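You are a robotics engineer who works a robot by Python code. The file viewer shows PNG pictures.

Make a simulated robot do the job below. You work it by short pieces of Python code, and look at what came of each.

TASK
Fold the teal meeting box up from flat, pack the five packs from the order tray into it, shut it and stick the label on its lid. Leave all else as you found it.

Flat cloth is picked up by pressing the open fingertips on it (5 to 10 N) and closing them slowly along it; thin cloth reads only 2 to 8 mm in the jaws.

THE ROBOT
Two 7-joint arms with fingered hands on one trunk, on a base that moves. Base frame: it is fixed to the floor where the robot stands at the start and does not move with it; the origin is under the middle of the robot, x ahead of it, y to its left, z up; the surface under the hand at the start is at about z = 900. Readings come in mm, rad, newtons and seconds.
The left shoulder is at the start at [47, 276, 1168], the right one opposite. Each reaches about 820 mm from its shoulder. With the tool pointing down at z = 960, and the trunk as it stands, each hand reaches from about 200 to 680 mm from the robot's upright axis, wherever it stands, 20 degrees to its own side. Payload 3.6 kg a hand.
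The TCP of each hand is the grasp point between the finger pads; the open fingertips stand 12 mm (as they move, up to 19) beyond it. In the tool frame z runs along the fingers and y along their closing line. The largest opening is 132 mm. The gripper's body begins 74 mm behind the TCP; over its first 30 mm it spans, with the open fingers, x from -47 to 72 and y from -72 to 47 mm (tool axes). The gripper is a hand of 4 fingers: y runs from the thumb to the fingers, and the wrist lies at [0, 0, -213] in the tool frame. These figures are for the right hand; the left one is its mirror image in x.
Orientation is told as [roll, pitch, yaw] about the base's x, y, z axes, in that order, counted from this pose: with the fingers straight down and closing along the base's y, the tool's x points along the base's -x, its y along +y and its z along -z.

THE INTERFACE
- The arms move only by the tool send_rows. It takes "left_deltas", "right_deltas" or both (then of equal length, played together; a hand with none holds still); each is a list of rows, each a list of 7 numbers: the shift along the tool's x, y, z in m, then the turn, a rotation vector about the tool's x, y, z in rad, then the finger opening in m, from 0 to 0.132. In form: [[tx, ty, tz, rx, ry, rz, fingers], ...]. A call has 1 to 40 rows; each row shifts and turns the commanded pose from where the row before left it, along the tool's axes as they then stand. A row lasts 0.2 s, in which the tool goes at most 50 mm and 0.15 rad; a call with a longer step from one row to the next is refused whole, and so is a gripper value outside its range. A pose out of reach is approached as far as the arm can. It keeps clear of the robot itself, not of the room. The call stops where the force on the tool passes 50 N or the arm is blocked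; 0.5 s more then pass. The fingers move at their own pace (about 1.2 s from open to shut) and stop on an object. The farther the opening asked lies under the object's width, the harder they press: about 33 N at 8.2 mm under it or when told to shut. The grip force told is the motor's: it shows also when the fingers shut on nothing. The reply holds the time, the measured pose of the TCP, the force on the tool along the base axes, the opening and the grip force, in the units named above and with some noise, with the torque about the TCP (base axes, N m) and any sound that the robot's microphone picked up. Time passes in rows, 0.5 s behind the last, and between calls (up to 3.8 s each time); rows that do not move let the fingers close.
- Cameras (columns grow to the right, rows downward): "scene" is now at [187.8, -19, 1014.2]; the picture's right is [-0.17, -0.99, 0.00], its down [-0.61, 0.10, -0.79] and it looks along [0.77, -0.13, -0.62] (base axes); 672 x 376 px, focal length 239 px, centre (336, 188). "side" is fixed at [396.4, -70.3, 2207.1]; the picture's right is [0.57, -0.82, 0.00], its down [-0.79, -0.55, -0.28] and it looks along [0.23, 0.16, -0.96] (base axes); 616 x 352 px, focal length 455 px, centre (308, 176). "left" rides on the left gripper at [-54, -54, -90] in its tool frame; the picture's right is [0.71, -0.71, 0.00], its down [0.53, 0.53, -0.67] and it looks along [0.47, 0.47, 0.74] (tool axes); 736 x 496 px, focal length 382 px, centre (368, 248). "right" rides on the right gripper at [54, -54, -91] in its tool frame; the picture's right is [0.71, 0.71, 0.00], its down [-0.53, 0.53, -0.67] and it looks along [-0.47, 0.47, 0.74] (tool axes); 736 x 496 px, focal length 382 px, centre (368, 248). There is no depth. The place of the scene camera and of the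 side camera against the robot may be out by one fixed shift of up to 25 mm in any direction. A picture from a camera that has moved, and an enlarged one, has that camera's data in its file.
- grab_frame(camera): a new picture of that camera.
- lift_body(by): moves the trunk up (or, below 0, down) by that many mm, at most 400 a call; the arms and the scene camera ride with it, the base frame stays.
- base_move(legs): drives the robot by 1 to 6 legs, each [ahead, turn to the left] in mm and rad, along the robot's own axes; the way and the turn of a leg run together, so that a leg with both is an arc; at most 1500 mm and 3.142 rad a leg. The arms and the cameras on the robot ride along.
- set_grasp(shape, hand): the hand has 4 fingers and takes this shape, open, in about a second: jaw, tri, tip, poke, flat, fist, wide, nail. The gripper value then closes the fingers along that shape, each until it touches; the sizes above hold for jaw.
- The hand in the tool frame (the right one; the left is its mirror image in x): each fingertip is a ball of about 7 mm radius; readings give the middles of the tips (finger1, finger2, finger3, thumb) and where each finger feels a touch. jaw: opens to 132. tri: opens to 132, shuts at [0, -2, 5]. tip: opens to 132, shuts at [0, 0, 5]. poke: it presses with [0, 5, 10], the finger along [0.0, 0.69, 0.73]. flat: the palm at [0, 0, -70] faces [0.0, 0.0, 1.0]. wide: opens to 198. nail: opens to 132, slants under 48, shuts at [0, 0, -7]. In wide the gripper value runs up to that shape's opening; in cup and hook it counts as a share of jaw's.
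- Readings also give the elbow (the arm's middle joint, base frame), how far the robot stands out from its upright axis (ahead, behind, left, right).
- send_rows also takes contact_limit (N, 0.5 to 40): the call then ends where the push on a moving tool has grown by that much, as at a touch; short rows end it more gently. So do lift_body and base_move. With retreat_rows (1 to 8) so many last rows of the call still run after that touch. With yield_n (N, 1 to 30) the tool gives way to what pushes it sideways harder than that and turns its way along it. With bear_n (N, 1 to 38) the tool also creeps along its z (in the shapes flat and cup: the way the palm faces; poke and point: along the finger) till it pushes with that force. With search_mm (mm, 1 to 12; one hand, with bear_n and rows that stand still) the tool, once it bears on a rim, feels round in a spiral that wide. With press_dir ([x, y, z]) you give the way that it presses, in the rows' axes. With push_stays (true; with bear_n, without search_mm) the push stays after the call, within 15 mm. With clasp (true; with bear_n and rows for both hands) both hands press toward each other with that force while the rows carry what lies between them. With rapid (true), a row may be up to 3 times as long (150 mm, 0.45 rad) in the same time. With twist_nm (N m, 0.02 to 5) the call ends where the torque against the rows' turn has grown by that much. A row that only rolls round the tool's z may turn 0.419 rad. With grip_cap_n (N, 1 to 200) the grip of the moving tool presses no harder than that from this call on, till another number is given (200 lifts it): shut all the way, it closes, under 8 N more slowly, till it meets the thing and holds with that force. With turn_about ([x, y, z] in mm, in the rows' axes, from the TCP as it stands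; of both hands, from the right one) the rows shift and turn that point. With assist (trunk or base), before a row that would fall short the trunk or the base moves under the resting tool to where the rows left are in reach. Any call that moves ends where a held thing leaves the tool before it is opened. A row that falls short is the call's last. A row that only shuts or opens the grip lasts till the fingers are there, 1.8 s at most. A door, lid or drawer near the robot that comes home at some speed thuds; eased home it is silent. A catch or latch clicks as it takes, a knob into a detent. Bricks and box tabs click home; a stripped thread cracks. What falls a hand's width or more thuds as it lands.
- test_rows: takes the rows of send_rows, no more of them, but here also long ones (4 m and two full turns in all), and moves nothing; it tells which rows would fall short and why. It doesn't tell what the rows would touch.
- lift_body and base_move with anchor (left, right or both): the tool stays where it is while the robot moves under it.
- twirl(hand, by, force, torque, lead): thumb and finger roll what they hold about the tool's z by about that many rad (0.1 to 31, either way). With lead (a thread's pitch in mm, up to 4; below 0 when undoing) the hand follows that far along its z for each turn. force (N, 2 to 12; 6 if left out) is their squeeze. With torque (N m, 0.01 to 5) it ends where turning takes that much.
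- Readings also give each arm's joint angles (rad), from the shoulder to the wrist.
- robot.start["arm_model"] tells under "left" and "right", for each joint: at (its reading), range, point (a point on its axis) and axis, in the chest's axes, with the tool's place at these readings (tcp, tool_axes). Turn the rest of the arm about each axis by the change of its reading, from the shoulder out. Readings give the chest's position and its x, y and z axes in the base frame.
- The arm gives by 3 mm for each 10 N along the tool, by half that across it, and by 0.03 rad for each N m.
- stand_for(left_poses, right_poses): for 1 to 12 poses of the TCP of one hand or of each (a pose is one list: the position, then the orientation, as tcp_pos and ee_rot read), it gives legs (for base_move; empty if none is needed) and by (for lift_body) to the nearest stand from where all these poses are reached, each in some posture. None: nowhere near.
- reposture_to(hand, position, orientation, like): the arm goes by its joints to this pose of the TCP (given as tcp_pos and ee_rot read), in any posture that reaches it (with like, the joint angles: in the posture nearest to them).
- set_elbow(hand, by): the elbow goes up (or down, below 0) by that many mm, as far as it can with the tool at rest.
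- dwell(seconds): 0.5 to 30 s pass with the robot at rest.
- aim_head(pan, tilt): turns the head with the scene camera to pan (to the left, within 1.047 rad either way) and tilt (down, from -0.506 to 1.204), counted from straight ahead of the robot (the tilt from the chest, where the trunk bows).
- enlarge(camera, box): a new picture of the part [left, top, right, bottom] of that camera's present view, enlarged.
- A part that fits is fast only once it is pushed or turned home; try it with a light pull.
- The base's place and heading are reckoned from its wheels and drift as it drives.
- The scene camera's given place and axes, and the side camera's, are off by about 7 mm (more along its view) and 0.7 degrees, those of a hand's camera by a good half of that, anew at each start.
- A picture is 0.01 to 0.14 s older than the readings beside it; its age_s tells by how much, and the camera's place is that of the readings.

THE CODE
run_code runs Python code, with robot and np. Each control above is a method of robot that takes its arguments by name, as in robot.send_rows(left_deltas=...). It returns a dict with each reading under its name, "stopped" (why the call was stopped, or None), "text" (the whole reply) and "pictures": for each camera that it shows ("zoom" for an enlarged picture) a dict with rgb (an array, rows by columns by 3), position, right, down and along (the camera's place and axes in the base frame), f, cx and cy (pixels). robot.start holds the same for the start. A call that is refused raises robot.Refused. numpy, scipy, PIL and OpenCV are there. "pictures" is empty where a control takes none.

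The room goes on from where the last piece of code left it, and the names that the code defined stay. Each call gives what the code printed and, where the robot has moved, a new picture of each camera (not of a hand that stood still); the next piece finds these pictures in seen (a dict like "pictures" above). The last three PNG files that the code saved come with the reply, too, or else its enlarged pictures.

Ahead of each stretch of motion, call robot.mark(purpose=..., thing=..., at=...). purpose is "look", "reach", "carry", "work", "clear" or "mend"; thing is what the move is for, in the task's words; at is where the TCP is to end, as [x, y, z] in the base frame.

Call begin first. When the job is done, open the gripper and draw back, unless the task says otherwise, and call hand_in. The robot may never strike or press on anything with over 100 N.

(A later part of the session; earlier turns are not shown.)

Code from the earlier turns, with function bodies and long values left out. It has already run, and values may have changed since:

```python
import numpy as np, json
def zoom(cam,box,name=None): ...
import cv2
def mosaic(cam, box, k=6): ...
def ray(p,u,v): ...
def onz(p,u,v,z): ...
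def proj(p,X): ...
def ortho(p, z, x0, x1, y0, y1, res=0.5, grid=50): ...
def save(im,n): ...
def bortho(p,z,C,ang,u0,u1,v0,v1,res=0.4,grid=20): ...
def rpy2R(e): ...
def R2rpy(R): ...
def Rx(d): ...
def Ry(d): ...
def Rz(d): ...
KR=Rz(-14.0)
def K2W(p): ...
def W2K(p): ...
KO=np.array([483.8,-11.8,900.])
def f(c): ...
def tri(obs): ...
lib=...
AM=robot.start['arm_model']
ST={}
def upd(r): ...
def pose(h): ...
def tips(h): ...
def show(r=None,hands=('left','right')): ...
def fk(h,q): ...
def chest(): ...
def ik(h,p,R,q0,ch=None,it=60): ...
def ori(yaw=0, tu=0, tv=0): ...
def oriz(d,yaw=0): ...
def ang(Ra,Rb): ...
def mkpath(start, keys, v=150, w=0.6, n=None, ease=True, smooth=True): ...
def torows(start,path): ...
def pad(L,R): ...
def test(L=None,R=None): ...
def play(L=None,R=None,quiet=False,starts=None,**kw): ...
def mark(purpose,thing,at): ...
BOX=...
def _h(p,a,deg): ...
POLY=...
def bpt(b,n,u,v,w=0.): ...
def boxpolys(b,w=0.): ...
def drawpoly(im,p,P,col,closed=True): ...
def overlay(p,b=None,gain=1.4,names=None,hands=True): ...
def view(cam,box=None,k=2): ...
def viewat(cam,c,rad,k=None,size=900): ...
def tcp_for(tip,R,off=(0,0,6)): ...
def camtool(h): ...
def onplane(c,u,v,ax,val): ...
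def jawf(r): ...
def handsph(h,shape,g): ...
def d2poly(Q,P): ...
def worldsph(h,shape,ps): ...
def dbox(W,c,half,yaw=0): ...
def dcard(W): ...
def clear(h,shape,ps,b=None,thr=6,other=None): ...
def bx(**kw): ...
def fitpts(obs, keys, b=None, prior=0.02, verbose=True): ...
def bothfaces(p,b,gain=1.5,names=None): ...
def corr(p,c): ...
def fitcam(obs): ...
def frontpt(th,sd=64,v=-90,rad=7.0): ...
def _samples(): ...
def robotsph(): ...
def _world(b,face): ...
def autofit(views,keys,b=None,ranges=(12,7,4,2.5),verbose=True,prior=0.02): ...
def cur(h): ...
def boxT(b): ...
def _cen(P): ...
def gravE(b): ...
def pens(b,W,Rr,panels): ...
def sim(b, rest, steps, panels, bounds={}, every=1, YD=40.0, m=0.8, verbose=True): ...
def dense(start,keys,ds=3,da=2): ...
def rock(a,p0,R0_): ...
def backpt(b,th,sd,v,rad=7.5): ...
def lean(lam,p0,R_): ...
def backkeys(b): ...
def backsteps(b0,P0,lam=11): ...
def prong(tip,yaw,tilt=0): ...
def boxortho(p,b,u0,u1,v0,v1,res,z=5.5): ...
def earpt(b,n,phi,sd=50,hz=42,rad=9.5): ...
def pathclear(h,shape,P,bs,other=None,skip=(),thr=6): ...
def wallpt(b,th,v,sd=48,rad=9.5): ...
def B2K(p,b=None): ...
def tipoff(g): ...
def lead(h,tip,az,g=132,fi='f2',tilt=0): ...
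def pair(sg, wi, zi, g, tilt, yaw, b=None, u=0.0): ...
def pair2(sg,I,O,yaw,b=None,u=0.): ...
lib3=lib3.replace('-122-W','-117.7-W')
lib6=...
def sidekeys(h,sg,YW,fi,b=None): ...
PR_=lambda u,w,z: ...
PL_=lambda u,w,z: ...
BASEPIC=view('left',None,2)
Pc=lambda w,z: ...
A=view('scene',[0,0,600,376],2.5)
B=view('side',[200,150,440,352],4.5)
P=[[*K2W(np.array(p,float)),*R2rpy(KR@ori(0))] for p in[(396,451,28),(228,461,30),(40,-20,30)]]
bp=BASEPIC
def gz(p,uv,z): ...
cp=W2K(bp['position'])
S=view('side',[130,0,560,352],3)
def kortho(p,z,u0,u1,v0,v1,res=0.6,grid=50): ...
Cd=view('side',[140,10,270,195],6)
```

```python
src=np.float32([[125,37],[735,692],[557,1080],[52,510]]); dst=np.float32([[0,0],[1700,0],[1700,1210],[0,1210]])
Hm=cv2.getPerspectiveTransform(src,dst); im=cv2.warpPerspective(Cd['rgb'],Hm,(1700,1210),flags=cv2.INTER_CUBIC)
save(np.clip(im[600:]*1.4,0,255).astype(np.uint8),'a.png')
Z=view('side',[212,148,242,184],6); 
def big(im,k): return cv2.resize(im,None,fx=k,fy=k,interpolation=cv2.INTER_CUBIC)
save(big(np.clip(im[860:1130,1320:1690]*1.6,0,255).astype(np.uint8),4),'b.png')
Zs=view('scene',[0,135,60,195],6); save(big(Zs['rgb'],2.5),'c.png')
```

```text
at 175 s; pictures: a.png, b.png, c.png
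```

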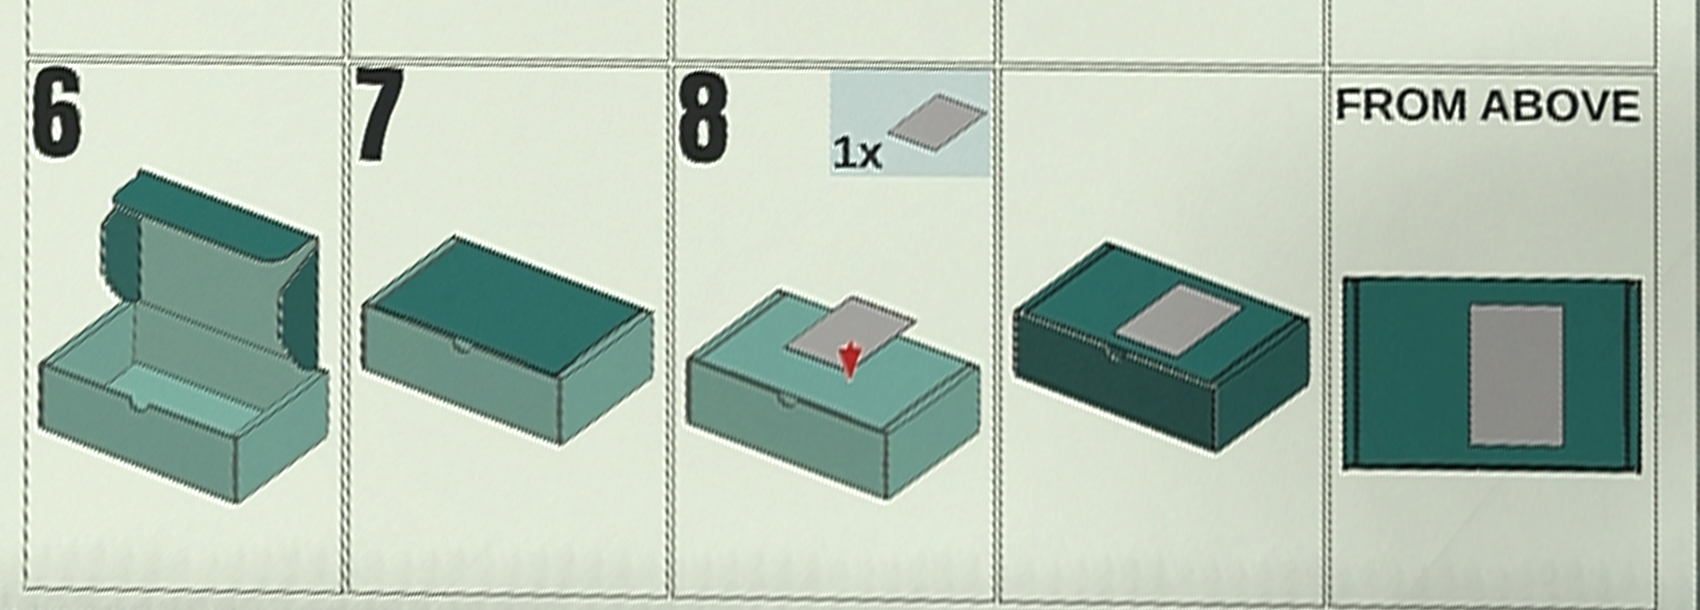

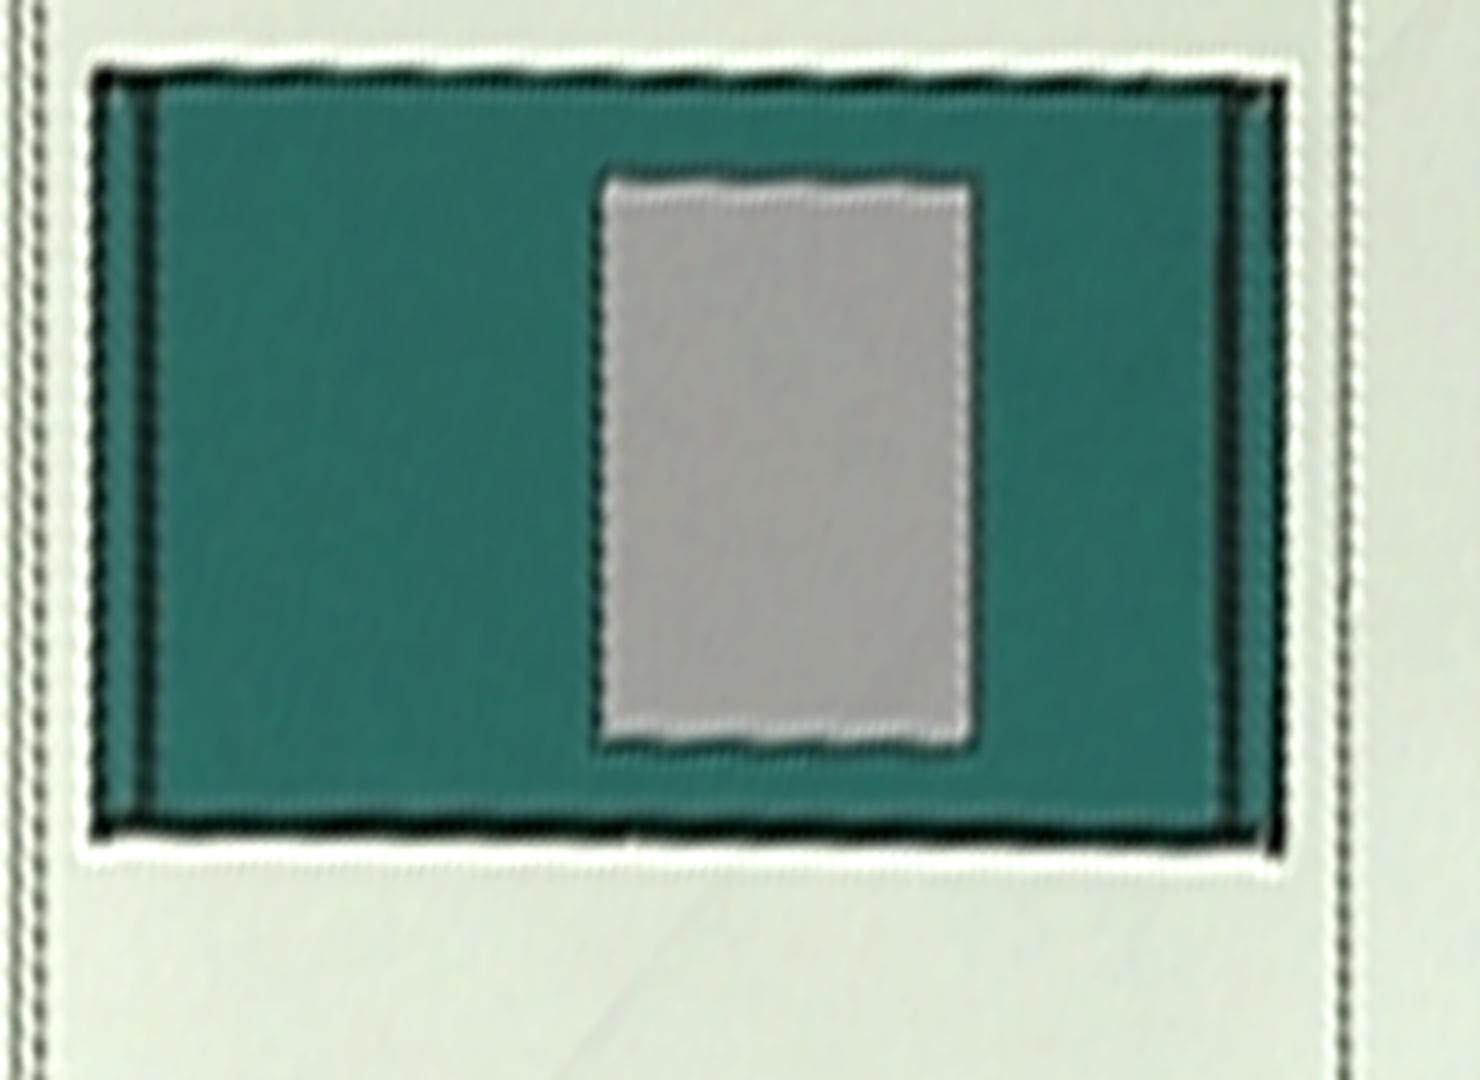

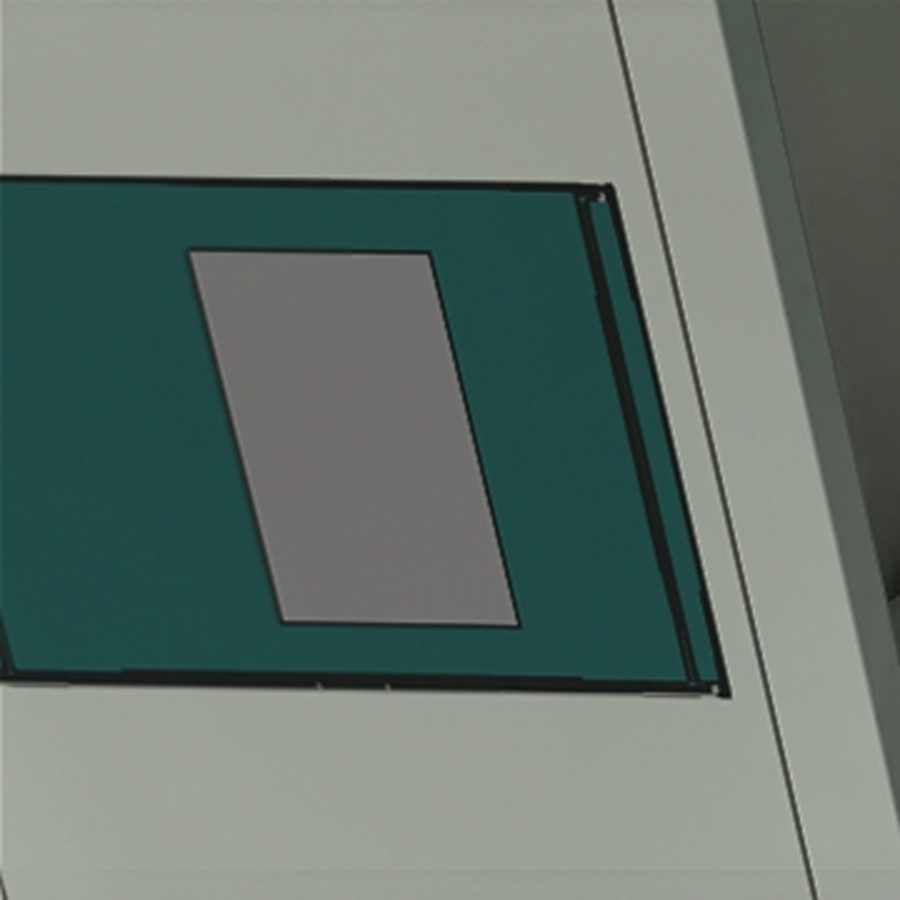

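```python
LABEL_AT=(-1.0,-19.7)
AX0=np.array([*W2K(np.array([49.1,5.9,0.]))[:2],0.]); print(AX0, chest()[0])
def virt(stand,dl=0):
    A=np.array([stand[0],stand[1],0.]); Rm=Rz(-stand[2])
    return lambda ps:(AX0+Rm@(np.array(ps[0],float)-A)-np.array([0,0,dl]),Rm@ps[1],ps[2])
def vch(stand,dl=0):
    cp,cR=chest(); Rm=Rz(stand[2]); return np.array([stand[0],stand[1],0.])+Rm@(cp-AX0)+np.array([0,0,dl]),Rm@cR
def bestik(h,p,R,ch,n=14,seed=0):
    rg=np.random.default_rng(seed); lo,hi=np.array(AM[h]['range']).T; out=[]
    for i in range(n):
        q0=np.array(ST[h+'_joint angles'])+(rg.normal(0,0.6,7) if i else 0); q0=np.clip(q0,lo+.05,hi-.05)
        q,e,ea,pts=ik(h,p,R,q0,ch)
        if e<2 and ea<1: out.append((np.minimum(q-lo,hi-q)[:6].min(),q,pts[3]))
    return sorted(out,key=lambda x:-x[0])
def shoulder(h,ch): return ch[0]+ch[1]@np.array([39,276 if h=='left' else -276,20.])
for stand,dl in[((-365,170,78),0),((-365,230,78),0),((-365,170,78),-50)]:
    ch=vch(stand,dl); S_=shoulder('right',ch); print('stand',stand,dl,'S',S_.round(0))
    for nm,p,R in[('coffee',(396,440,24),ori(45)),('creamer',(328,496,38),ori(0)),('sugar',(228,461,32),ori(0)),('box0',(0,-20,30),ori(90)),('box80',(80,0,30),ori(90)),('box80t',(80,-40,30),ori(90,0,-35)),('box80t2',(80,40,30),ori(90,0,35)),('box120',(120,20,30),ori(90)),('above',(100,20,140),ori(90))]:
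        w=np.array(p)-213*R[:,2]; o=bestik('right',p,R,ch,8)
        print('  ',nm,'wrist d',round(np.linalg.norm(w-S_)),[(round(m,2),q.round(1).tolist(),e.round(0).tolist()) for m,q,e in o[:1]])
```

```text
[-426.07  -87.99    0.  ] [-424.74  -90.03  397.2 ]
stand (-365, 170, 78) 0 S [-85. 152. 417.]
   coffee wrist d 588 [(np.float64(0.65), [0.9, 1.2, -1.6, 0.7, 2.1, -1.1, -1.5], [209.0, 257.0, 360.0])]
   creamer wrist d 562 [(np.float64(0.9), [1.0, 1.3, -1.4, 1.0, 1.8, -1.1, -0.4], [208.0, 262.0, 372.0])]
   sugar wrist d 472 [(np.float64(0.96), [0.9, 1.4, -1.3, 1.6, 1.6, -1.0, 0.1], [225.0, 210.0, 390.0])]
   box0 wrist d 259 []
   box80 wrist d 284 [(np.float64(0.02), [0.6, 2.0, -2.5, 2.4, -0.7, -0.5, 0.2], [201.0, 48.0, 501.0])]
   box80t wrist d 278 [(np.float64(0.01), [0.8, 1.8, -2.6, 2.4, 0.6, -0.8, -0.7], [224.0, 94.0, 455.0])]
   box80t2 wrist d 357 [(np.float64(0.17), [0.1, 1.7, -2.4, 2.2, -1.6, -1.2, 0.9], [222.0, 59.0, 414.0])]
   box120 wrist d 299 [(np.float64(0.03), [0.8, 2.1, -2.5, 2.3, -0.4, -0.3, -0.1], [181.0, 24.0, 526.0])]
   above wrist d 236 []
stand (-365, 230, 78) 0 S [-85. 212. 417.]
   coffee wrist d 561 [(np.float64(0.92), [0.6, 1.4, -1.1, 1.0, 1.8, -1.1, -1.4], [228.0, 242.0, 365.0])]
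   creamer wrist d 527 [(np.float64(0.99), [1.0, 1.5, -1.5, 1.2, 1.9, -1.0, -0.3], [225.0, 272.0, 403.0])]
   sugar wrist d 435 [(np.float64(0.79), [0.3, 1.5, -0.8, 1.7, 1.4, -1.1, 0.1], [230.0, 199.0, 367.0])]
   box0 wrist d 302 [(np.float64(0.03), [0.1, 1.6, -2.5, 2.4, -1.0, -1.1, 0.4], [220.0, 113.0, 376.0])]
   box80 wrist d 320 [(np.float64(0.04), [0.3, 1.9, -2.5, 2.3, -1.1, -0.7, 0.6], [213.0, 117.0, 472.0])]
   box80t wrist d 299 [(np.float64(0.03), [-1.1, 0.1, 0.6, 2.4, 0.2, -1.9, -2.5], [-153.0, -85.0, 245.0])]
   box80t2 wrist d 399 [(np.float64(0.12), [-0.0, 1.6, -2.4, 2.0, -1.6, -1.4, 1.0], [218.0, 104.0, 378.0])]
   box120 wrist d 330 [(np.float64(0.02), [-1.1, 0.1, 0.9, 2.3, 0.9, -1.6, -2.7], [-147.0, -92.0, 254.0])]
   above wrist d 274 [(np.float64(0.05), [0.2, 2.5, -2.3, 2.5, 1.3, 0.2, -2.0], [108.0, 103.0, 630.0])]
stand (-365, 170, 78) -50 S [-85. 152. 367.]
   coffee wrist d 575 [(np.float64(0.8), [1.0, 1.4, -1.5, 0.8, 2.0, -1.1, -1.4], [218.0, 238.0, 344.0])]
   creamer wrist d 549 [(np.float64(0.89), [1.2, 1.3, -1.7, 1.1, 2.0, -1.1, -0.4], [212.0, 258.0, 368.0])]
   sugar wrist d 456 [(np.float64(0.88), [1.0, 1.5, -1.5, 1.6, 1.7, -1.1, 0.1], [226.0, 204.0, 378.0])]
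   box0 wrist d 229 []
   box80 wrist d 256 [(np.float64(0.0), [0.7, 2.4, -2.5, 2.5, -0.3, -0.3, -0.4], [127.0, -11.0, 528.0])]
   box80t wrist d 242 []
   box80t2 wrist d 330 [(np.float64(0.02), [0.2, 1.9, -2.5, 2.3, -1.7, -1.2, 1.0], [212.0, 54.0, 423.0])]
   box120 wrist d 273 [(np.float64(0.06), [0.6, 2.4, -2.3, 2.4, 0.3, -0.2, -0.8], [130.0, -3.0, 531.0])]
   above wrist d 228 []
at 175 s; pictures: none, as the robot has not moved
```

```python
def probe(h,stand,dl,lst):
    ch=vch(stand,dl); S_=shoulder(h,ch); print('stand',stand,dl,'S',S_.round(0))
    for nm,p,R in lst:
        w=np.array(p)-213*R[:,2]; o=bestik(h,p,R,ch,8)
        print('  ',nm,'wrist d',round(np.linalg.norm(w-S_)),[(round(float(m),2),q.round(1).tolist(),e.round(0).tolist()) for m,q,e in o[:1]])
lst=[('coffee',(396,440,24),ori(45)),('creamer',(328,496,38),ori(0)),('sugar',(228,461,32),ori(0)),('lift',(228,400,150),ori(0)),('box0',(0,-20,30),ori(0)),('box60',(60,-20,30),ori(0)),('box60t',(60,-60,30),ori(0,0,-35)),('above',(60,20,140),ori(0)),('via',(140,220,150),ori(0))]
for stand,dl in[((-365,230,-78),0),((-365,300,-78),0),((-410,250,-62),0),((-365,230,-78),60)]: probe('left',stand,dl,lst)
lst=[('coffee',(396,440,24),ori(45,12,8)),('creamer',(328,496,38),ori(0,10,10)),('sugar',(228,461,32),ori(0)),('lift',(228,400,150),ori(0)),('box',(140,100,30),ori(90)),('boxt',(140,60,30),ori(90,0,-35)),('boxt2',(140,140,30),ori(90,0,35)),('above',(140,100,140),ori(90))]
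for stand,dl in[((-385,130,72),0),((-410,130,62),0)]: probe('right',stand,dl,lst)
```

```text
stand (-365, 230, -78) 0 S [-89. 248. 417.]
   coffee wrist d 552 [(0.37, [-0.8, 0.9, 0.8, 1.1, -1.9, 1.4, -0.5], [115.0, 488.0, 287.0])]
   creamer wrist d 512 [(0.18, [-1.0, 0.7, 1.0, 1.4, -2.0, 1.5, -1.3], [44.0, 540.0, 287.0])]
   sugar wrist d 419 [(0.56, [-0.0, 2.0, -1.9, 1.9, -2.0, -0.4, 0.0], [198.0, 342.0, 507.0])]
   lift wrist d 355 [(0.13, [-0.4, 2.4, -1.6, 2.1, -2.3, -0.5, 0.4], [145.0, 271.0, 609.0])]
   box0 wrist d 332 [(0.34, [0.6, 1.1, -1.0, 2.2, -2.1, 1.4, 0.9], [199.0, 184.0, 292.0])]
   box60 wrist d 353 [(0.43, [0.5, 1.3, -0.9, 2.1, -2.0, 1.4, 0.7], [212.0, 216.0, 314.0])]
   box60t wrist d 319 [(0.27, [-0.2, 0.7, -0.1, 2.2, -2.6, 1.2, 0.2], [92.0, 345.0, 152.0])]
   above wrist d 280 [(0.17, [0.4, 1.5, -0.5, 2.3, -1.7, 1.5, 0.7], [227.0, 256.0, 373.0])]
   via wrist d 237 [(0.02, [-1.1, 1.1, 0.9, 2.5, -1.8, 1.5, 0.1], [126.0, 508.0, 385.0])]
stand (-365, 300, -78) 0 S [-89. 318. 417.]
   coffee wrist d 531 [(0.67, [0.3, 1.9, -1.9, 1.3, 0.0, 0.6, -1.0], [216.0, 397.0, 459.0])]
   creamer wrist d 483 [(0.26, [-0.5, 2.0, -1.3, 1.6, -2.6, -0.5, 0.8], [205.0, 402.0, 495.0])]
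   sugar wrist d 388 [(0.49, [-0.2, 2.1, -1.6, 2.0, -2.0, -0.2, 0.1], [194.0, 399.0, 526.0])]
   lift wrist d 332 [(0.1, [-1.1, 0.7, 1.1, 2.2, -1.8, 1.8, -0.6], [47.0, 620.0, 315.0])]
   box0 wrist d 391 [(0.59, [0.8, 1.0, -1.1, 1.9, -2.0, 1.4, 0.8], [181.0, 199.0, 298.0])]
   box60 wrist d 409 [(0.66, [0.8, 1.2, -1.1, 1.8, -1.9, 1.3, 0.6], [199.0, 221.0, 324.0])]
   box60t wrist d 365 [(0.26, [0.0, 0.6, -0.2, 2.0, -2.6, 1.3, 0.2], [97.0, 343.0, 144.0])]
   above wrist d 339 [(0.39, [0.7, 1.3, -0.7, 2.1, -1.7, 1.6, 0.7], [218.0, 262.0, 358.0])]
   via wrist d 255 [(0.11, [-0.8, 1.3, 0.7, 2.4, -1.7, 1.5, 0.2], [181.0, 506.0, 378.0])]
stand (-410, 250, -62) 0 S [-149.  344.  417.]
   coffee wrist d 582 [(0.76, [0.6, 1.6, -1.7, 0.8, -0.6, 0.9, -0.7], [151.0, 444.0, 392.0])]
   creamer wrist d 528 [(0.73, [-0.0, 1.8, -1.2, 1.3, -0.6, 0.7, -1.5], [123.0, 501.0, 455.0])]
   sugar wrist d 431 [(0.56, [0.2, 2.0, -1.5, 1.8, -0.9, 0.4, -1.1], [109.0, 500.0, 506.0])]
   lift wrist d 385 [(0.31, [0.7, 2.3, -1.6, 2.0, -1.1, 0.8, -0.8], [58.0, 531.0, 557.0])]
   box0 wrist d 430 [(0.76, [1.1, 0.9, -1.4, 1.8, -1.8, 1.2, 0.6], [130.0, 219.0, 341.0])]
   box60 wrist d 454 [(0.81, [1.1, 1.0, -1.4, 1.6, -1.8, 1.2, 0.4], [140.0, 235.0, 353.0])]
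   box60t wrist d 410 [(0.52, [0.7, 1.1, -1.1, 1.8, -2.3, 0.8, 0.6], [144.0, 324.0, 294.0])]
   above wrist d 391 [(0.59, [1.2, 1.2, -1.3, 1.9, -1.6, 1.4, 0.5], [160.0, 285.0, 415.0])]
   via wrist d 319 [(0.33, [-0.1, 1.9, -0.3, 2.2, -1.5, 1.1, 0.1], [125.0, 484.0, 481.0])]
stand (-365, 230, -78) 60 S [-89. 248. 477.]
   coffee wrist d 574 [(0.62, [-0.5, 1.6, -1.0, 1.0, -0.1, 0.7, -1.0], [205.0, 387.0, 447.0])]
   creamer wrist d 535 [(0.2, [-0.9, 0.7, 0.8, 1.3, -1.9, 1.3, -1.3], [56.0, 532.0, 344.0])]
   sugar wrist d 447 [(0.7, [-0.5, 1.8, -1.5, 1.8, -1.8, -0.3, -0.1], [209.0, 358.0, 515.0])]
   lift wrist d 369 [(0.23, [0.1, 2.3, -1.9, 2.1, -2.6, -0.2, 0.7], [160.0, 341.0, 638.0])]
   box0 wrist d 367 [(0.48, [0.5, 1.1, -1.1, 2.0, -2.2, 1.3, 0.8], [189.0, 182.0, 330.0])]
   box60 wrist d 386 [(0.56, [0.5, 1.2, -1.0, 2.0, -2.1, 1.2, 0.7], [203.0, 208.0, 349.0])]
   box60t wrist d 362 [(0.21, [-0.2, 0.6, -0.2, 2.0, -2.7, 1.1, 0.1], [74.0, 351.0, 202.0])]
   above wrist d 299 [(0.23, [0.1, 1.1, -0.3, 2.3, -2.0, 1.8, 0.6], [188.0, 276.0, 308.0])]
   via wrist d 257 [(0.08, [-1.0, 1.0, 0.6, 2.4, -2.0, 1.5, 0.0], [118.0, 507.0, 397.0])]
stand (-385, 130, 72) 0 S [-108.   83.  417.]
   coffee wrist d 595 [(0.53, [1.0, 1.0, -1.5, 0.6, 1.8, -0.9, -1.4], [168.0, 216.0, 338.0])]
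   creamer wrist d 575 [(0.79, [1.1, 1.1, -1.6, 0.8, 1.8, -0.9, -0.3], [167.0, 227.0, 364.0])]
   sugar wrist d 534 [(0.95, [1.2, 1.1, -1.6, 1.2, 1.8, -1.1, -0.1], [178.0, 211.0, 382.0])]
   lift wrist d 465 [(0.82, [1.4, 1.5, -1.7, 1.6, 1.8, -1.2, -0.0], [199.0, 131.0, 466.0])]
   box wrist d 303 [(0.24, [-0.8, 1.0, 0.4, 2.3, 1.0, -1.5, -1.7], [69.0, -177.0, 288.0])]
   boxt wrist d 341 [(0.37, [-0.1, 1.6, -0.7, 2.1, 1.3, -1.5, -1.3], [193.0, -25.0, 399.0])]
   boxt2 wrist d 333 [(0.3, [0.8, 2.0, -2.2, 2.2, 1.7, 0.5, -2.1], [177.0, -31.0, 487.0])]
   above wrist d 257 [(0.09, [-0.9, 1.0, 0.8, 2.4, 1.3, -1.7, -1.7], [84.0, -183.0, 332.0])]
stand (-410, 130, 62) 0 S [-145.   36.  417.]
   coffee wrist d 650 []
   creamer wrist d 633 []
   sugar wrist d 591 [(0.56, [1.2, 0.7, -1.5, 0.6, 1.8, -1.2, -0.4], [97.0, 222.0, 341.0])]
   lift wrist d 524 [(0.79, [1.5, 1.1, -1.7, 1.2, 1.9, -1.2, -0.2], [150.0, 136.0, 453.0])]
   box wrist d 340 [(0.36, [0.2, 1.8, -1.0, 2.2, 1.3, -0.8, -1.4], [137.0, -103.0, 449.0])]
   boxt wrist d 385 [(0.54, [1.1, 1.5, -1.9, 2.0, 1.5, -1.3, -1.4], [168.0, 1.0, 428.0])]
   boxt2 wrist d 356 [(0.44, [-0.6, 1.8, -0.4, 2.1, 0.6, -0.0, -0.9], [117.0, -144.0, 443.0])]
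   above wrist d 299 [(0.28, [-0.7, 1.5, 0.5, 2.2, 1.5, -1.4, -1.6], [95.0, -183.0, 396.0])]
at 175 s; pictures: none, as the robot has not moved
```

```python
def armclear(pts,b=None):
    # capsules shoulder-elbow-wrist against card and lid
    S_,E_,W_=pts[1],pts[3],pts[5]
    Q=np.vstack([S_+(E_-S_)*t for t in np.linspace(0,1,12)]+[E_+(W_-E_)*t for t in np.linspace(0,1,12)]); Rr=np.r_[np.full(12,62.),np.linspace(62,48,12)]
    dc=(dcard(Q)-Rr).min(); dl=999
    if b is not None:
        for n,T in boxT(b).items():
            if n in('lid','tuck','wL','wR'):
                X=(Q-T[:3,3])@T[:3,:3]; dl=min(dl,(np.hypot(d2poly(X[:,:2],POLY[n]),X[:,2])-Rr).min())
    return dc,dl
def runik(h,P,q0,ch,b=None,verbose=False):
    lo,hi=np.array(AM[h]['range']).T; q=np.array(q0); out=[]
    for ps in P:
        q,e,ea,pts=ik(h,ps[0],ps[1],q,ch); m=np.minimum(q-lo,hi-q); dc,dl=armclear(pts,b)
        out.append((e,ea,m.min(),m.argmin(),dc,dl,pts[3][2]))
        if verbose: print(ps[0].round(0),q.round(2),pts[3].round(0),round(e,1),round(dc),round(dl))
    o=np.array(out); i=o[:,2].argmin()
    return q,dict(err=round(o[:,0].max(),1),ea=round(o[:,1].max(),1),marg=round(o[i,2],2),j=int(o[i,3])+1,at=P[i][0].round(0).tolist(),card=round(o[:,4].min()),lid=round(o[:,5].min()),ez=round(o[:,6].min()))
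for stand,dl,(ub,vb) in[((-380,170,74),20,(150,20)),((-380,170,74),20,(120,40)),((-380,200,74),40,(150,20)),((-400,190,66),20,(130,20)),((-400,190,66),20,(100,20)),((-365,150,79),40,(150,40))]:
    ch=vch(stand,dl); b=bx(u=ub,v=vb,yaw=0,wL=95,wR=95); print(stand,dl,ub,vb,'S',shoulder('right',ch).round(0))
    q=bestik('right',(228,461,32),ori(0),ch,6)[0][1]; q=ik('right',(228,461,32),ori(0),[1.1,1.1,-1.5,1.3,1.7,-1.1,-0.1],ch)[0]
    y0=0
    for nm,p0,Ra,tgt,Rt in[('sugar',(228,461,32),ori(0),(14,-46),ori(0,25,-25)),('creamer',(328,496,38),ori(0),(-16,-30),ori(0,0,-35)),('coffee',(396,440,24),ori(45,8,4),(5,55),ori(-45))]:
        a=np.array(p0,float); t=np.array([ub+tgt[0],vb+tgt[1],32.])
        keys=[(a+[0,0,60],Ra,60),(np.array([230,300,130.]),Ra,60),(np.array([ub,vb+120,130.]),ori(0),60),(t+[0,0,90],ori(0),60),(t,ori(0),60),(t+[0,-25,0],Rt,60),(t+[-20,40,100],ori(0),60),(np.array([230,300,130.]),ori(0),60)]
        P=mkpath((a,Ra,60),keys,v=150); q,o=runik('right',P,q,ch,b); print('   ',nm,o)
```

```text
(-380, 170, 74) 20 150 20 S [-101.  133.  437.]
    sugar {'err': np.float64(32.8), 'ea': np.float64(8.5), 'marg': np.float64(0.0), 'j': 5, 'at': [164.0, -30.0, 32.0], 'card': 62, 'lid': 43, 'ez': 411}
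    creamer {'err': np.float64(0.0), 'ea': np.float64(0.0), 'marg': np.float64(0.0), 'j': 1, 'at': [150.0, 142.0, 130.0], 'card': 50, 'lid': 20, 'ez': 235}
    coffee {'err': np.float64(0.0), 'ea': np.float64(0.0), 'marg': np.float64(0.05), 'j': 4, 'at': [135.0, 109.0, 131.0], 'card': 62, 'lid': 26, 'ez': 219}
(-380, 170, 74) 20 120 40 S [-101.  133.  437.]
    sugar {'err': np.float64(3.2), 'ea': np.float64(0.4), 'marg': np.float64(0.0), 'j': 4, 'at': [120.0, 164.0, 130.0], 'card': 62, 'lid': 42, 'ez': 411}
    creamer {'err': np.float64(21.6), 'ea': np.float64(2.6), 'marg': np.float64(0.0), 'j': 4, 'at': [121.0, 163.0, 130.0], 'card': 102, 'lid': 43, 'ez': 390}
    coffee {'err': np.float64(11.0), 'ea': np.float64(1.3), 'marg': np.float64(0.0), 'j': 2, 'at': [123.0, 120.0, 128.0], 'card': 88, 'lid': 39, 'ez': 403}
(-380, 200, 74) 40 150 20 S [-101.  163.  457.]
    sugar {'err': np.float64(14.3), 'ea': np.float64(4.8), 'marg': np.float64(0.0), 'j': 3, 'at': [164.0, -26.0, 84.0], 'card': 62, 'lid': 43, 'ez': 430}
    creamer {'err': np.float64(118.2), 'ea': np.float64(14.1), 'marg': np.float64(0.0), 'j': 1, 'at': [328.0, 496.0, 56.0], 'card': 114, 'lid': 65, 'ez': 473}
    coffee {'err': np.float64(123.5), 'ea': np.float64(6.5), 'marg': np.float64(0.0), 'j': 1, 'at': [396.0, 440.0, 42.0], 'card': 96, 'lid': 39, 'ez': 532}
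(-400, 190, 66) 20 130 20 S [-129.  115.  437.]
    sugar {'err': np.float64(0.0), 'ea': np.float64(0.0), 'marg': np.float64(0.0), 'j': 3, 'at': [144.0, -33.0, 32.0], 'card': 62, 'lid': 39, 'ez': 392}
    creamer {'err': np.float64(16.4), 'ea': np.float64(0.2), 'marg': np.float64(0.0), 'j': 4, 'at': [328.0, 496.0, 57.0], 'card': 15, 'lid': 41, 'ez': 342}
    coffee {'err': np.float64(233.1), 'ea': np.float64(30.7), 'marg': np.float64(0.0), 'j': 4, 'at': [395.0, 439.0, 89.0], 'card': 19, 'lid': -50, 'ez': 250}
(-400, 190, 66) 20 100 20 S [-129.  115.  437.]
    sugar {'err': np.float64(0.0), 'ea': np.float64(0.0), 'marg': np.float64(0.0), 'j': 3, 'at': [114.0, -26.0, 32.0], 'card': 62, 'lid': 41, 'ez': 392}
    creamer {'err': np.float64(16.4), 'ea': np.float64(1.8), 'marg': np.float64(0.0), 'j': 4, 'at': [96.0, 112.0, 130.0], 'card': 16, 'lid': 43, 'ez': 343}
    coffee {'err': np.float64(11.1), 'ea': np.float64(0.7), 'marg': np.float64(0.0), 'j': 2, 'at': [105.0, 76.0, 123.0], 'card': 56, 'lid': 39, 'ez': 354}
(-365, 150, 79) 40 150 40 S [-84. 137. 457.]
    sugar {'err': np.float64(0.0), 'ea': np.float64(0.0), 'marg': np.float64(0.0), 'j': 3, 'at': [164.0, -6.0, 63.0], 'card': 62, 'lid': 38, 'ez': 429}
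    creamer {'err': np.float64(7.3), 'ea': np.float64(0.8), 'marg': np.float64(0.0), 'j': 3, 'at': [134.0, 10.0, 32.0], 'card': 76, 'lid': 37, 'ez': 333}
    coffee {'err': np.float64(0.0), 'ea': np.float64(0.0), 'marg': np.float64(0.0), 'j': 2, 'at': [155.0, 95.0, 121.0], 'card': 94, 'lid': 39, 'ez': 422}
at 175 s; pictures: none, as the robot has not moved
```

```python
def fmt(o): return {k:(float(v) if isinstance(v,np.floating) else v) for k,v in o.items()}
for stand,dl,(ub,vb) in[((-420,250,-62),100,(20,-30)),((-420,180,-62),100,(20,-30)),((-420,180,-62),50,(20,-30)),((-430,200,-52),100,(20,-30)),((-400,170,-70),100,(20,-30))]:
    ch=vch(stand,dl); b=bx(u=ub,v=vb,yaw=0,wL=95,wR=95); print(stand,dl,ub,vb,'S',shoulder('left',ch).round(0))
    q=ik('left',(ub,vb+100,150),ori(90),[1.1,1.2,-1.3,1.8,-1.7,1.3,2.0],ch)[0]; st=(np.array([ub,vb+100,150.]),ori(90),60)
    for nm,p0,Ra,tgt,Rb,Rt in[('sugar',(228,461,32),ori(90),(14,-46),ori(0),ori(0,25,-25)),('creamer',(328,496,38),ori(90,8,3),(-16,-30),ori(0,3,-8),ori(0,0,-35)),('coffee',(396,440,24),ori(135,16,0),(5,55),ori(45,0,-16),ori(45,0,-16))]:
        a=np.array(p0,float); t=np.array([ub+tgt[0],vb+tgt[1],32.]); via=np.array([210,300,130.])
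        keys=[(via,Ra,60),(a+[0,0,60],Ra,60),(a,Ra,60),(a+[0,0,70],Ra,60),(via,Ra,60),(np.array([ub,vb+130,130.]),Rb,60),(t+[0,0,90],Rb,60),(t,Rb,60),(t+[0,-25,0],Rt,60),st]
        P=mkpath(st,keys,v=150); q,o=runik('left',P,q,ch,b); print('   ',nm,fmt(o))
```

```text
(-420, 250, -62) 100 20 -30 S [-159.  344.  517.]
    sugar {'err': 0.0, 'ea': 0.0, 'marg': 0.21, 'j': 5, 'at': [34.0, -101.0, 32.0], 'card': 53, 'lid': 41, 'ez': 365}
    creamer {'err': 0.0, 'ea': 0.0, 'marg': 0.19, 'j': 6, 'at': [20.0, 70.0, 150.0], 'card': -13, 'lid': 25, 'ez': 299}
    coffee {'err': 0.0, 'ea': 0.0, 'marg': 0.16, 'j': 4, 'at': [47.0, 173.0, 130.0], 'card': -21, 'lid': 22, 'ez': 286}
(-420, 180, -62) 100 20 -30 S [-159.  274.  517.]
    sugar {'err': 0.0, 'ea': 0.0, 'marg': 0.08, 'j': 5, 'at': [34.0, -101.0, 32.0], 'card': 53, 'lid': 41, 'ez': 362}
    creamer {'err': 0.0, 'ea': 0.0, 'marg': 0.1, 'j': 4, 'at': [38.0, 143.0, 130.0], 'card': -13, 'lid': 23, 'ez': 297}
    coffee {'err': 0.0, 'ea': 0.0, 'marg': 0.08, 'j': 4, 'at': [36.0, 158.0, 130.0], 'card': -20, 'lid': 22, 'ez': 288}
(-420, 180, -62) 50 20 -30 S [-159.  274.  467.]
    sugar {'err': 0.0, 'ea': 0.0, 'marg': 0.07, 'j': 4, 'at': [30.0, 137.0, 130.0], 'card': 53, 'lid': 35, 'ez': 343}
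    creamer {'err': 0.0, 'ea': 0.0, 'marg': 0.0, 'j': 4, 'at': [38.0, 143.0, 130.0], 'card': -44, 'lid': 17, 'ez': 268}
    coffee {'err': 4.9, 'ea': 0.5, 'marg': 0.0, 'j': 4, 'at': [61.0, 188.0, 130.0], 'card': -52, 'lid': 21, 'ez': 235}
(-430, 200, -52) 100 20 -30 S [-190.  338.  517.]
    sugar {'err': 0.0, 'ea': 0.0, 'marg': 0.2, 'j': 5, 'at': [34.0, -101.0, 32.0], 'card': 50, 'lid': 41, 'ez': 359}
    creamer {'err': 0.0, 'ea': 0.0, 'marg': 0.17, 'j': 6, 'at': [20.0, 70.0, 150.0], 'card': 6, 'lid': 30, 'ez': 293}
    coffee {'err': 0.0, 'ea': 0.0, 'marg': 0.13, 'j': 6, 'at': [20.0, 70.0, 150.0], 'card': 4, 'lid': 23, 'ez': 279}
(-400, 170, -70) 100 20 -30 S [-129.  227.  517.]
    sugar {'err': 0.0, 'ea': 0.0, 'marg': 0.0, 'j': 3, 'at': [225.0, 425.0, 112.0], 'card': 53, 'lid': 21, 'ez': 312}
    creamer {'err': 160.9, 'ea': 9.6, 'marg': 0.0, 'j': 5, 'at': [312.0, 468.0, 113.0], 'card': 69, 'lid': 109, 'ez': 479}
    coffee {'err': 20.7, 'ea': 4.1, 'marg': 0.0, 'j': 1, 'at': [28.0, 83.0, 150.0], 'card': -29, 'lid': 22, 'ez': 255}
at 175 s; pictures: none, as the robot has not moved
```

```python
def vtest(h,stand,dl,keys,pre=()):
    f=virt(stand,dl); P=list(pre)+[f(k) for k in keys]
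    r=robot.test_rows(**{h+'_deltas':torows(cur(h),P)}); return r['text']
pr=cur('right'); pre=[(pr[0]+[0,0,120],pr[1],80),(np.array([-20,-400,150.]),ori(0),80)]
for stand,dl,(ub,vb) in[((-400,190,68),0,(150,30)),((-400,190,68),0,(120,30)),((-400,190,68),-50,(170,50)),((-385,180,73),0,(150,40)),((-385,180,73),0,(120,20)),((-415,220,62),-40,(130,40))]:
    print(stand,dl,ub,vb,shoulder('right',vch(stand,dl)).round(0))
    via=np.array([220,300,130.]); ov=np.array([ub,vb+120,130.])
    for nm,p0,Ra,tgt,Rb,Rt in[('creamer',(328,496,38),ori(0,7,7),(-16,-30),ori(0,7,7),ori(0,0,-35)),('coffee',(396,440,24),ori(45,15,0),(5,55),ori(-45,0,-15),ori(-45,0,-15))]:
        a=np.array(p0,float); t=np.array([ub+tgt[0],vb+tgt[1],32.])
        keys=[(via,Ra,60),(a+[0,0,60],Ra,60),(a,Ra,60),(a+[0,0,70],Ra,60),(via,Ra,60),(ov,Rb,60),(t+[0,0,90],Rb,60),(t,Rb,60),(t+[0,-25,0],Rt,60),(ov,Rb,60),(via,Ra,60)]
        print('   ',nm,vtest('right',stand,dl,keys,pre)[:420].replace('\n',' | '))
```

```text
(-400, 190, 68) 0 150 30 [-127.  124.  417.]
    creamer every row is in reach | right fingertips at the last pose, as now bent (base frame): [[239.0, -548.0, 1018.0], [291.0, -588.0, 1029.0], [251.0, -641.0, 1029.0], [199.0, -601.0, 1018.0]]
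    coffee every row is in reach | right fingertips at the last pose, as now bent (base frame): [[207.0, -568.0, 1015.0], [273.0, -559.0, 1015.0], [282.0, -622.0, 1032.0], [216.0, -632.0, 1032.0]]
(-400, 190, 68) 0 120 30 [-127.  124.  417.]
    creamer right hand would fall short: row 9 (row 9: joint 1, 4 at its end (1 is at the shoulder); short by 114.0 mm and 0.0 rad; another posture of the arm reaches the last pose; with assist the robot looks for a place from which the rows are in reach) | right fingertips at the last pose, as now bent (base frame): [[239.0, -548.0, 1018.0], [291.0, -588.0, 1029.0], [251.0, -641.0, 1029.0], [199.0, -601.0, 1018.0]]
    coffee every row is in reach | right fingertips at the last pose, as now bent (base frame): [[207.0, -568.0, 1015.0], [273.0, -559.0, 1015.0], [282.0, -622.0, 1032.0], [216.0, -632.0, 1032.0]]
(-400, 190, 68) -50 170 50 [-127.  124.  367.]
    creamer every row is in reach | right fingertips at the last pose, as now bent (base frame): [[239.0, -548.0, 1068.0], [291.0, -588.0, 1079.0], [251.0, -641.0, 1079.0], [199.0, -601.0, 1068.0]]
    coffee every row is in reach | right fingertips at the last pose, as now bent (base frame): [[207.0, -568.0, 1065.0], [273.0, -559.0, 1065.0], [282.0, -622.0, 1082.0], [216.0, -632.0, 1082.0]]
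(-385, 180, 73) 0 150 40 [-107.  138.  417.]
    creamer every row is in reach | right fingertips at the last pose, as now bent (base frame): [[199.0, -547.0, 1018.0], [248.0, -591.0, 1029.0], [203.0, -640.0, 1030.0], [154.0, -597.0, 1019.0]]
    coffee every row is in reach | right fingertips at the last pose, as now bent (base frame): [[166.0, -564.0, 1015.0], [232.0, -561.0, 1015.0], [235.0, -625.0, 1032.0], [169.0, -628.0, 1033.0]]
(-385, 180, 73) 0 120 20 [-107.  138.  417.]
    creamer right hand would fall short: row 8, 9, 10, 12 (row 8: joint 1, 4 at its end (1 is at the shoulder); short by 34.0 mm and 0.0 rad; another posture of the arm reaches the last pose; with assist the robot looks for a place from which the rows are in reach) | right fingertips at the last pose, as now bent (base frame): [[199.0, -547.0, 1018.0], [248.0, -591.0, 1029.0], [203.0, -640.0, 1030.0], [154.0, -597.0, 1019.0]]
    coffee every row is in reach | right fingertips at the last pose, as now bent (base frame): [[166.0, -564.0, 1015.0], [232.0, -561.0, 1015.0], [235.0, -625.0, 1032.0], [169.0, -628.0, 1033.0]]
(-415, 220, 62) -40 130 40 [-150.  126.  377.]
    creamer every row is in reach | right fingertips at the last pose, as now bent (base frame): [[270.0, -547.0, 1058.0], [326.0, -581.0, 1069.0], [292.0, -638.0, 1069.0], [236.0, -604.0, 1058.0]]
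    coffee every row is in reach | right fingertips at the last pose, as now bent (base frame): [[241.0, -570.0, 1055.0], [305.0, -554.0, 1054.0], [321.0, -616.0, 1072.0], [256.0, -632.0, 1072.0]]
at 175 s; pictures: scene, side
```

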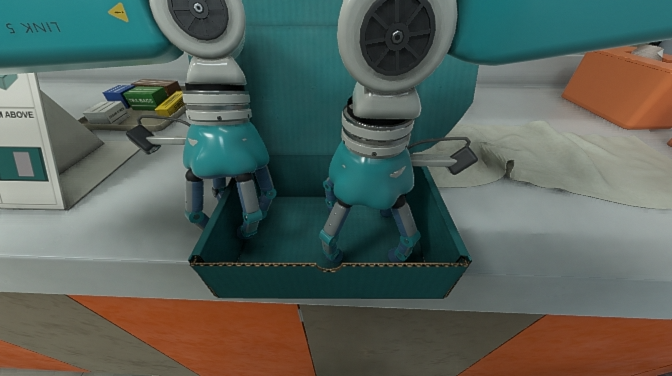

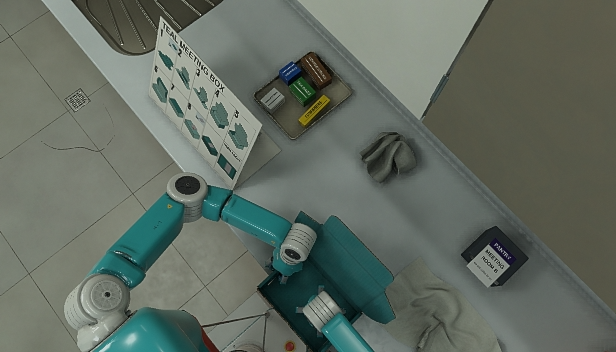

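```python
def lidframe(b):
    T=boxT(b)['lid']; ex,ey,en=T[:3,0],T[:3,1],T[:3,2]; O=bpt(b,'lid',150,0,-1.35); return O,ex,ey,en
def wingpose(sg,oA,hA,xm,g,yaw,alpha,b,roll=0):
    # sg +1 left; the front pair of tips (A) has its middle at outboard oA, depth hA, xm along the lid
    h='left' if sg>0 else 'right'; O,ex,ey,en=lidframe(b); out=sg*ey
    y,a=np.radians(yaw),np.radians(alpha)
    z=(-out*np.cos(y)-en*np.sin(y)); f=(en*np.cos(y)-out*np.sin(y)); dn=-ex
    z,dn=z*np.cos(a)+dn*np.sin(a),dn*np.cos(a)-z*np.sin(a)
    c=dn*np.cos(np.radians(roll))+f*np.sin(np.radians(roll))   # way the camera stands out
    ct=np.array([-1 if h=='left' else 1,-1,0])/np.sqrt(2); zt=np.array([0,0,1.])
    R=np.stack([c,np.cross(z,c),z],1)@np.stack([ct,np.cross(zt,ct),zt],1).T
    r=g/2+7; A_=O+ex*xm+out*(107.5+oA)+en*hA
    return (A_-f*r/np.sqrt(2)-z*5,R,g)
b0=bx(); 
def wingkeys(sg,b,xm=88,g=57):
    return [wingpose(sg,92,-34,xm,g,25,8,b),wingpose(sg,58,-34,xm,g,28,5,b),wingpose(sg,44,-14,xm,g,28,0,b),wingpose(sg,38,14,xm,g,25,0,b),wingpose(sg,24,38,xm,g,20,0,b),wingpose(sg,0,44,xm,g,16,0,b),wingpose(sg,-20,41,xm,g,14,0,b),wingpose(sg,-33,38,xm,g,14,0,b),wingpose(sg,0,44,xm,g+8,16,0,b),wingpose(sg,35,46,xm,g+8,18,10,b)]
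kW=wingkeys(1,b0)
for k in kW: print(k[0].round(0),k[1][:,2].round(2),clear('left','wide',k,b0,thr=4))
D_=dense(kW[0],kW[1:],ds=3)
bb,rs,log=sim(b0,dict(lid=-20.5,wL=0),[({},[('left','wide',p)]) for p in D_],['lid','wL'],every=3)
```

```text
[ 81. 159. 134.] [ 0.36 -0.88 -0.3 ] [('wrist', 'CARD', -11.3)]
[ 81. 126. 135.] [ 0.43 -0.86 -0.27] []
[ 64. 111. 142.] [ 0.47 -0.86 -0.19] [('f1d', 'wL', -9.0), ('f2d', 'wL', -9.0)]
[ 39. 103. 153.] [ 0.42 -0.89 -0.17] []
[ 19.  86. 162.] [ 0.35 -0.93 -0.14] [('f3m', 'wL', -2.9), ('thd', 'wL', -2.7)]
[ 15.  61. 164.] [ 0.29 -0.95 -0.11] [('f3m', 'wL', -10.4), ('thm', 'wL', -10.5)]
[ 19.  40. 163.] [ 0.26 -0.96 -0.1 ] [('f3T', 'lid', -1.9), ('thT', 'lid', -1.9), ('f3p', 'wL', -10.0), ('thp', 'wL', -10.0)]
[ 22.  27. 162.] [ 0.26 -0.96 -0.1 ] [('f3T', 'lid', 1.1), ('thT', 'lid', 1.1), ('f3p', 'wL', -10.0), ('thp', 'wL', -10.0), ('palm', 'wL', -6.7)]
[ 18.  62. 163.] [ 0.29 -0.95 -0.11] [('f3p', 'wL', -7.5), ('thm', 'wL', -6.1)]
[ 14.  97. 165.] [ 0.25 -0.93 -0.28] [('f3d', 'wL', -2.9), ('thd', 'wL', -5.4)]
0 {'lid': (-21, -20), 'wL': (-1, 0)} []
3 {'lid': (-21, -20), 'wL': (-1, 0)} []
6 {'lid': (-21, -20), 'wL': (-1, 0)} []
9 {'lid': (-21, -20), 'wL': (-1, 0)} []
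12 {'lid': (-21, -20), 'wL': (-1, 0)} []
15 {'lid': (-19, -20), 'wL': (1, 0)} [('Lf2m', 'wL', 0.7)]
18 {'lid': (-17, -20), 'wL': (8, 0)} [('Lf1m', 'wL', 1.3)]
21 {'lid': (-17, -20), 'wL': (16, 0)} [('Lf1m', 'wL', 1.4)]
24 {'lid': (-16, -20), 'wL': (23, 0)} [('Lf1m', 'wL', 1.4)]
27 {'lid': (-15, -20), 'wL': (30, 0)} [('Lf1m', 'wL', 1.7)]
30 {'lid': (-10, -20), 'wL': (34, 0)} [('Lf1m', 'wL', 0.2), ('Lf1m', 'wL', 0.5), ('Lf1d', 'wL', 1.3)]
33 {'lid': (-2, -20), 'wL': (36, 0)} [('Lf1d', 'wL', 2.1)]
36 {'lid': (6, -20), 'wL': (37, 0)} [('Lf1d', 'wL', 2.3)]
39 {'lid': (11, -20), 'wL': (37, 0)} [('Lf1d', 'wL', 2.5)]
42 {'lid': (17, -20), 'wL': (37, 0)} [('Lf1d', 'wL', 2.5), ('Lf1d', 'wL', 0.1)]
45 {'lid': (22, -20), 'wL': (36, 0)} [('Lf1d', 'wL', 2.5), ('Lf1d', 'wL', 0.3)]
48 {'lid': (27, -20), 'wL': (31, 0)} [('Lf1m', 'wL', 0.7), ('Lf1d', 'wL', 2.1)]
51 {'lid': (29, -20), 'wL': (30, 0)} [('Lf1m', 'wL', 2.8)]
54 {'lid': (32, -20), 'wL': (29, 0)} [('Lf1m', 'wL', 2.9)]
57 {'lid': (35, -20), 'wL': (19, 0)} [('Lf1m', 'lid', 1.0), ('Lf1m', 'wL', 1.9)]
60 {'lid': (35, -20), 'wL': (18, 0)} [('Lf1m', 'wL', 1.7)]
63 {'lid': (34, -20), 'wL': (18, 0)} [('Lf1m', 'wL', 1.4)]
66 {'lid': (32, -20), 'wL': (18, 0)} [('Lf1m', 'wL', 1.3)]
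69 {'lid': (31, -20), 'wL': (18, 0)} [('Lf1m', 'wL', 1.2)]
72 {'lid': (28, -20), 'wL': (18, 0)} [('Lf1m', 'wL', 1.1)]
75 {'lid': (25, -20), 'wL': (18, 0)} [('Lf1m', 'wL', 1.0)]
78 {'lid': (22, -20), 'wL': (19, 0)} [('Lf1m', 'wL', 1.0)]
81 {'lid': (18, -20), 'wL': (19, 0)} [('Lf1m', 'wL', 0.6), ('Lf1m', 'wL', 0.2)]
at 175 s; pictures: none, as the robot has not moved
```

```python
def wingkeys(sg,b,xm=88,g=57):
    W=lambda *a:wingpose(sg,*a,b)
    return [W(90,-22,xm,g,42,8),W(64,-20,xm,g,42,3),W(55,-4,xm,g,42,0),W(40,8,xm,g,42,0),W(24,18,xm,g,40,0),W(8,30,xm,g,30,0),W(-8,39,xm,g,20,0),W(-22,41,xm,g,15,0),W(-33,38,xm,g,14,0),W(-5,44,xm,g+8,16,0),W(35,46,xm,g+8,22,10)]
kW=wingkeys(1,b0)
for k in kW: print(k[0].round(0),k[1][:,2].round(2),[c for c in clear('left','wide',k,b0,thr=12) if c[1] not in('wL','lid')])
D_=dense(kW[0],kW[1:],ds=3)
bb,rs,log=sim(b0,dict(lid=-20.5,wL=0),[({},[('left','wide',p)]) for p in D_],['lid','wL'],every=3)
```

```text
[ 65. 162. 141.] [ 0.58 -0.71 -0.39] []
[ 64. 136. 142.] [ 0.62 -0.72 -0.32] []
[ 50. 126. 148.] [ 0.64 -0.72 -0.27] []
[ 39. 111. 153.] [ 0.64 -0.72 -0.27] []
[ 31.  94. 157.] [ 0.62 -0.74 -0.26] []
[ 24.  74. 160.] [ 0.49 -0.85 -0.2 ] []
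[ 19.  54. 163.] [ 0.35 -0.93 -0.14] []
[ 19.  38. 163.] [ 0.28 -0.96 -0.1 ] []
[ 22.  27. 162.] [ 0.26 -0.96 -0.1 ] []
[ 18.  57. 163.] [ 0.29 -0.95 -0.11] []
[ 13.  99. 165.] [ 0.31 -0.9  -0.31] []
0 {'lid': (-21, -20), 'wL': (-1, 0)} []
3 {'lid': (-21, -20), 'wL': (-1, 0)} []
6 {'lid': (-21, -20), 'wL': (-1, 0)} []
9 {'lid': (-19, -20), 'wL': (1, 0)} [('Lf2d', 'wL', 0.7)]
12 {'lid': (-17, -20), 'wL': (9, 0)} [('Lf1d', 'wL', 0.4), ('Lf2m', 'wL', 0.8)]
15 {'lid': (-17, -20), 'wL': (18, 0)} [('Lf1m', 'wL', 1.4)]
18 {'lid': (-16, -20), 'wL': (28, 0)} [('Lf1m', 'wL', 0.9), ('Lf1m', 'wL', 0.9)]
21 {'lid': (-16, -20), 'wL': (37, 0)} [('Lf1m', 'wL', 0.2), ('Lf1m', 'wL', 1.7)]
24 {'lid': (-15, -20), 'wL': (45, 0)} [('Lf1m', 'wL', 2.2)]
27 {'lid': (-13, -20), 'wL': (52, 0)} [('Lf1m', 'wL', 0.2), ('Lf1m', 'wL', 1.2), ('Lf1m', 'wL', 0.3), ('Lf1d', 'wL', 0.9)]
30 {'lid': (-4, -20), 'wL': (53, 0)} [('Lf1d', 'wL', 2.6), ('Lf1d', 'wL', 0.2)]
33 {'lid': (8, -20), 'wL': (48, 0)} [('Lf1d', 'wL', 2.9), ('Lf1d', 'wL', 0.2)]
36 {'lid': (18, -20), 'wL': (42, 0)} [('Lf1m', 'wL', 0.6), ('Lf1d', 'wL', 2.4)]
39 {'lid': (24, -20), 'wL': (36, 0)} [('Lf1m', 'wL', 1.1), ('Lf1d', 'wL', 1.8)]
42 {'lid': (28, -20), 'wL': (34, 0)} [('Lf1m', 'wL', 2.8)]
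45 {'lid': (31, -20), 'wL': (33, 0)} [('Lf1m', 'wL', 2.9)]
48 {'lid': (34, -20), 'wL': (24, 0)} [('Lf1m', 'wL', 2.9)]
51 {'lid': (35, -20), 'wL': (19, 0)} [('Lf1m', 'lid', 0.3), ('Lf1m', 'wL', 2.1)]
54 {'lid': (34, -20), 'wL': (18, 0)} [('Lf1m', 'wL', 1.5)]
57 {'lid': (33, -20), 'wL': (18, 0)} [('Lf1m', 'wL', 1.3)]
60 {'lid': (32, -20), 'wL': (18, 0)} [('Lf1m', 'wL', 1.3)]
63 {'lid': (29, -20), 'wL': (18, 0)} [('Lf1m', 'wL', 1.1)]
66 {'lid': (27, -20), 'wL': (19, 0)} [('Lf1m', 'wL', 1.0)]
69 {'lid': (25, -20), 'wL': (19, 0)} [('Lf1m', 'wL', 0.9)]
72 {'lid': (21, -20), 'wL': (19, 0)} [('Lf1m', 'wL', 0.9)]
74 {'lid': (19, -20), 'wL': (19, 0)} [('Lf1m', 'wL', 0.8)]
at 175 s; pictures: none, as the robot has not moved
```

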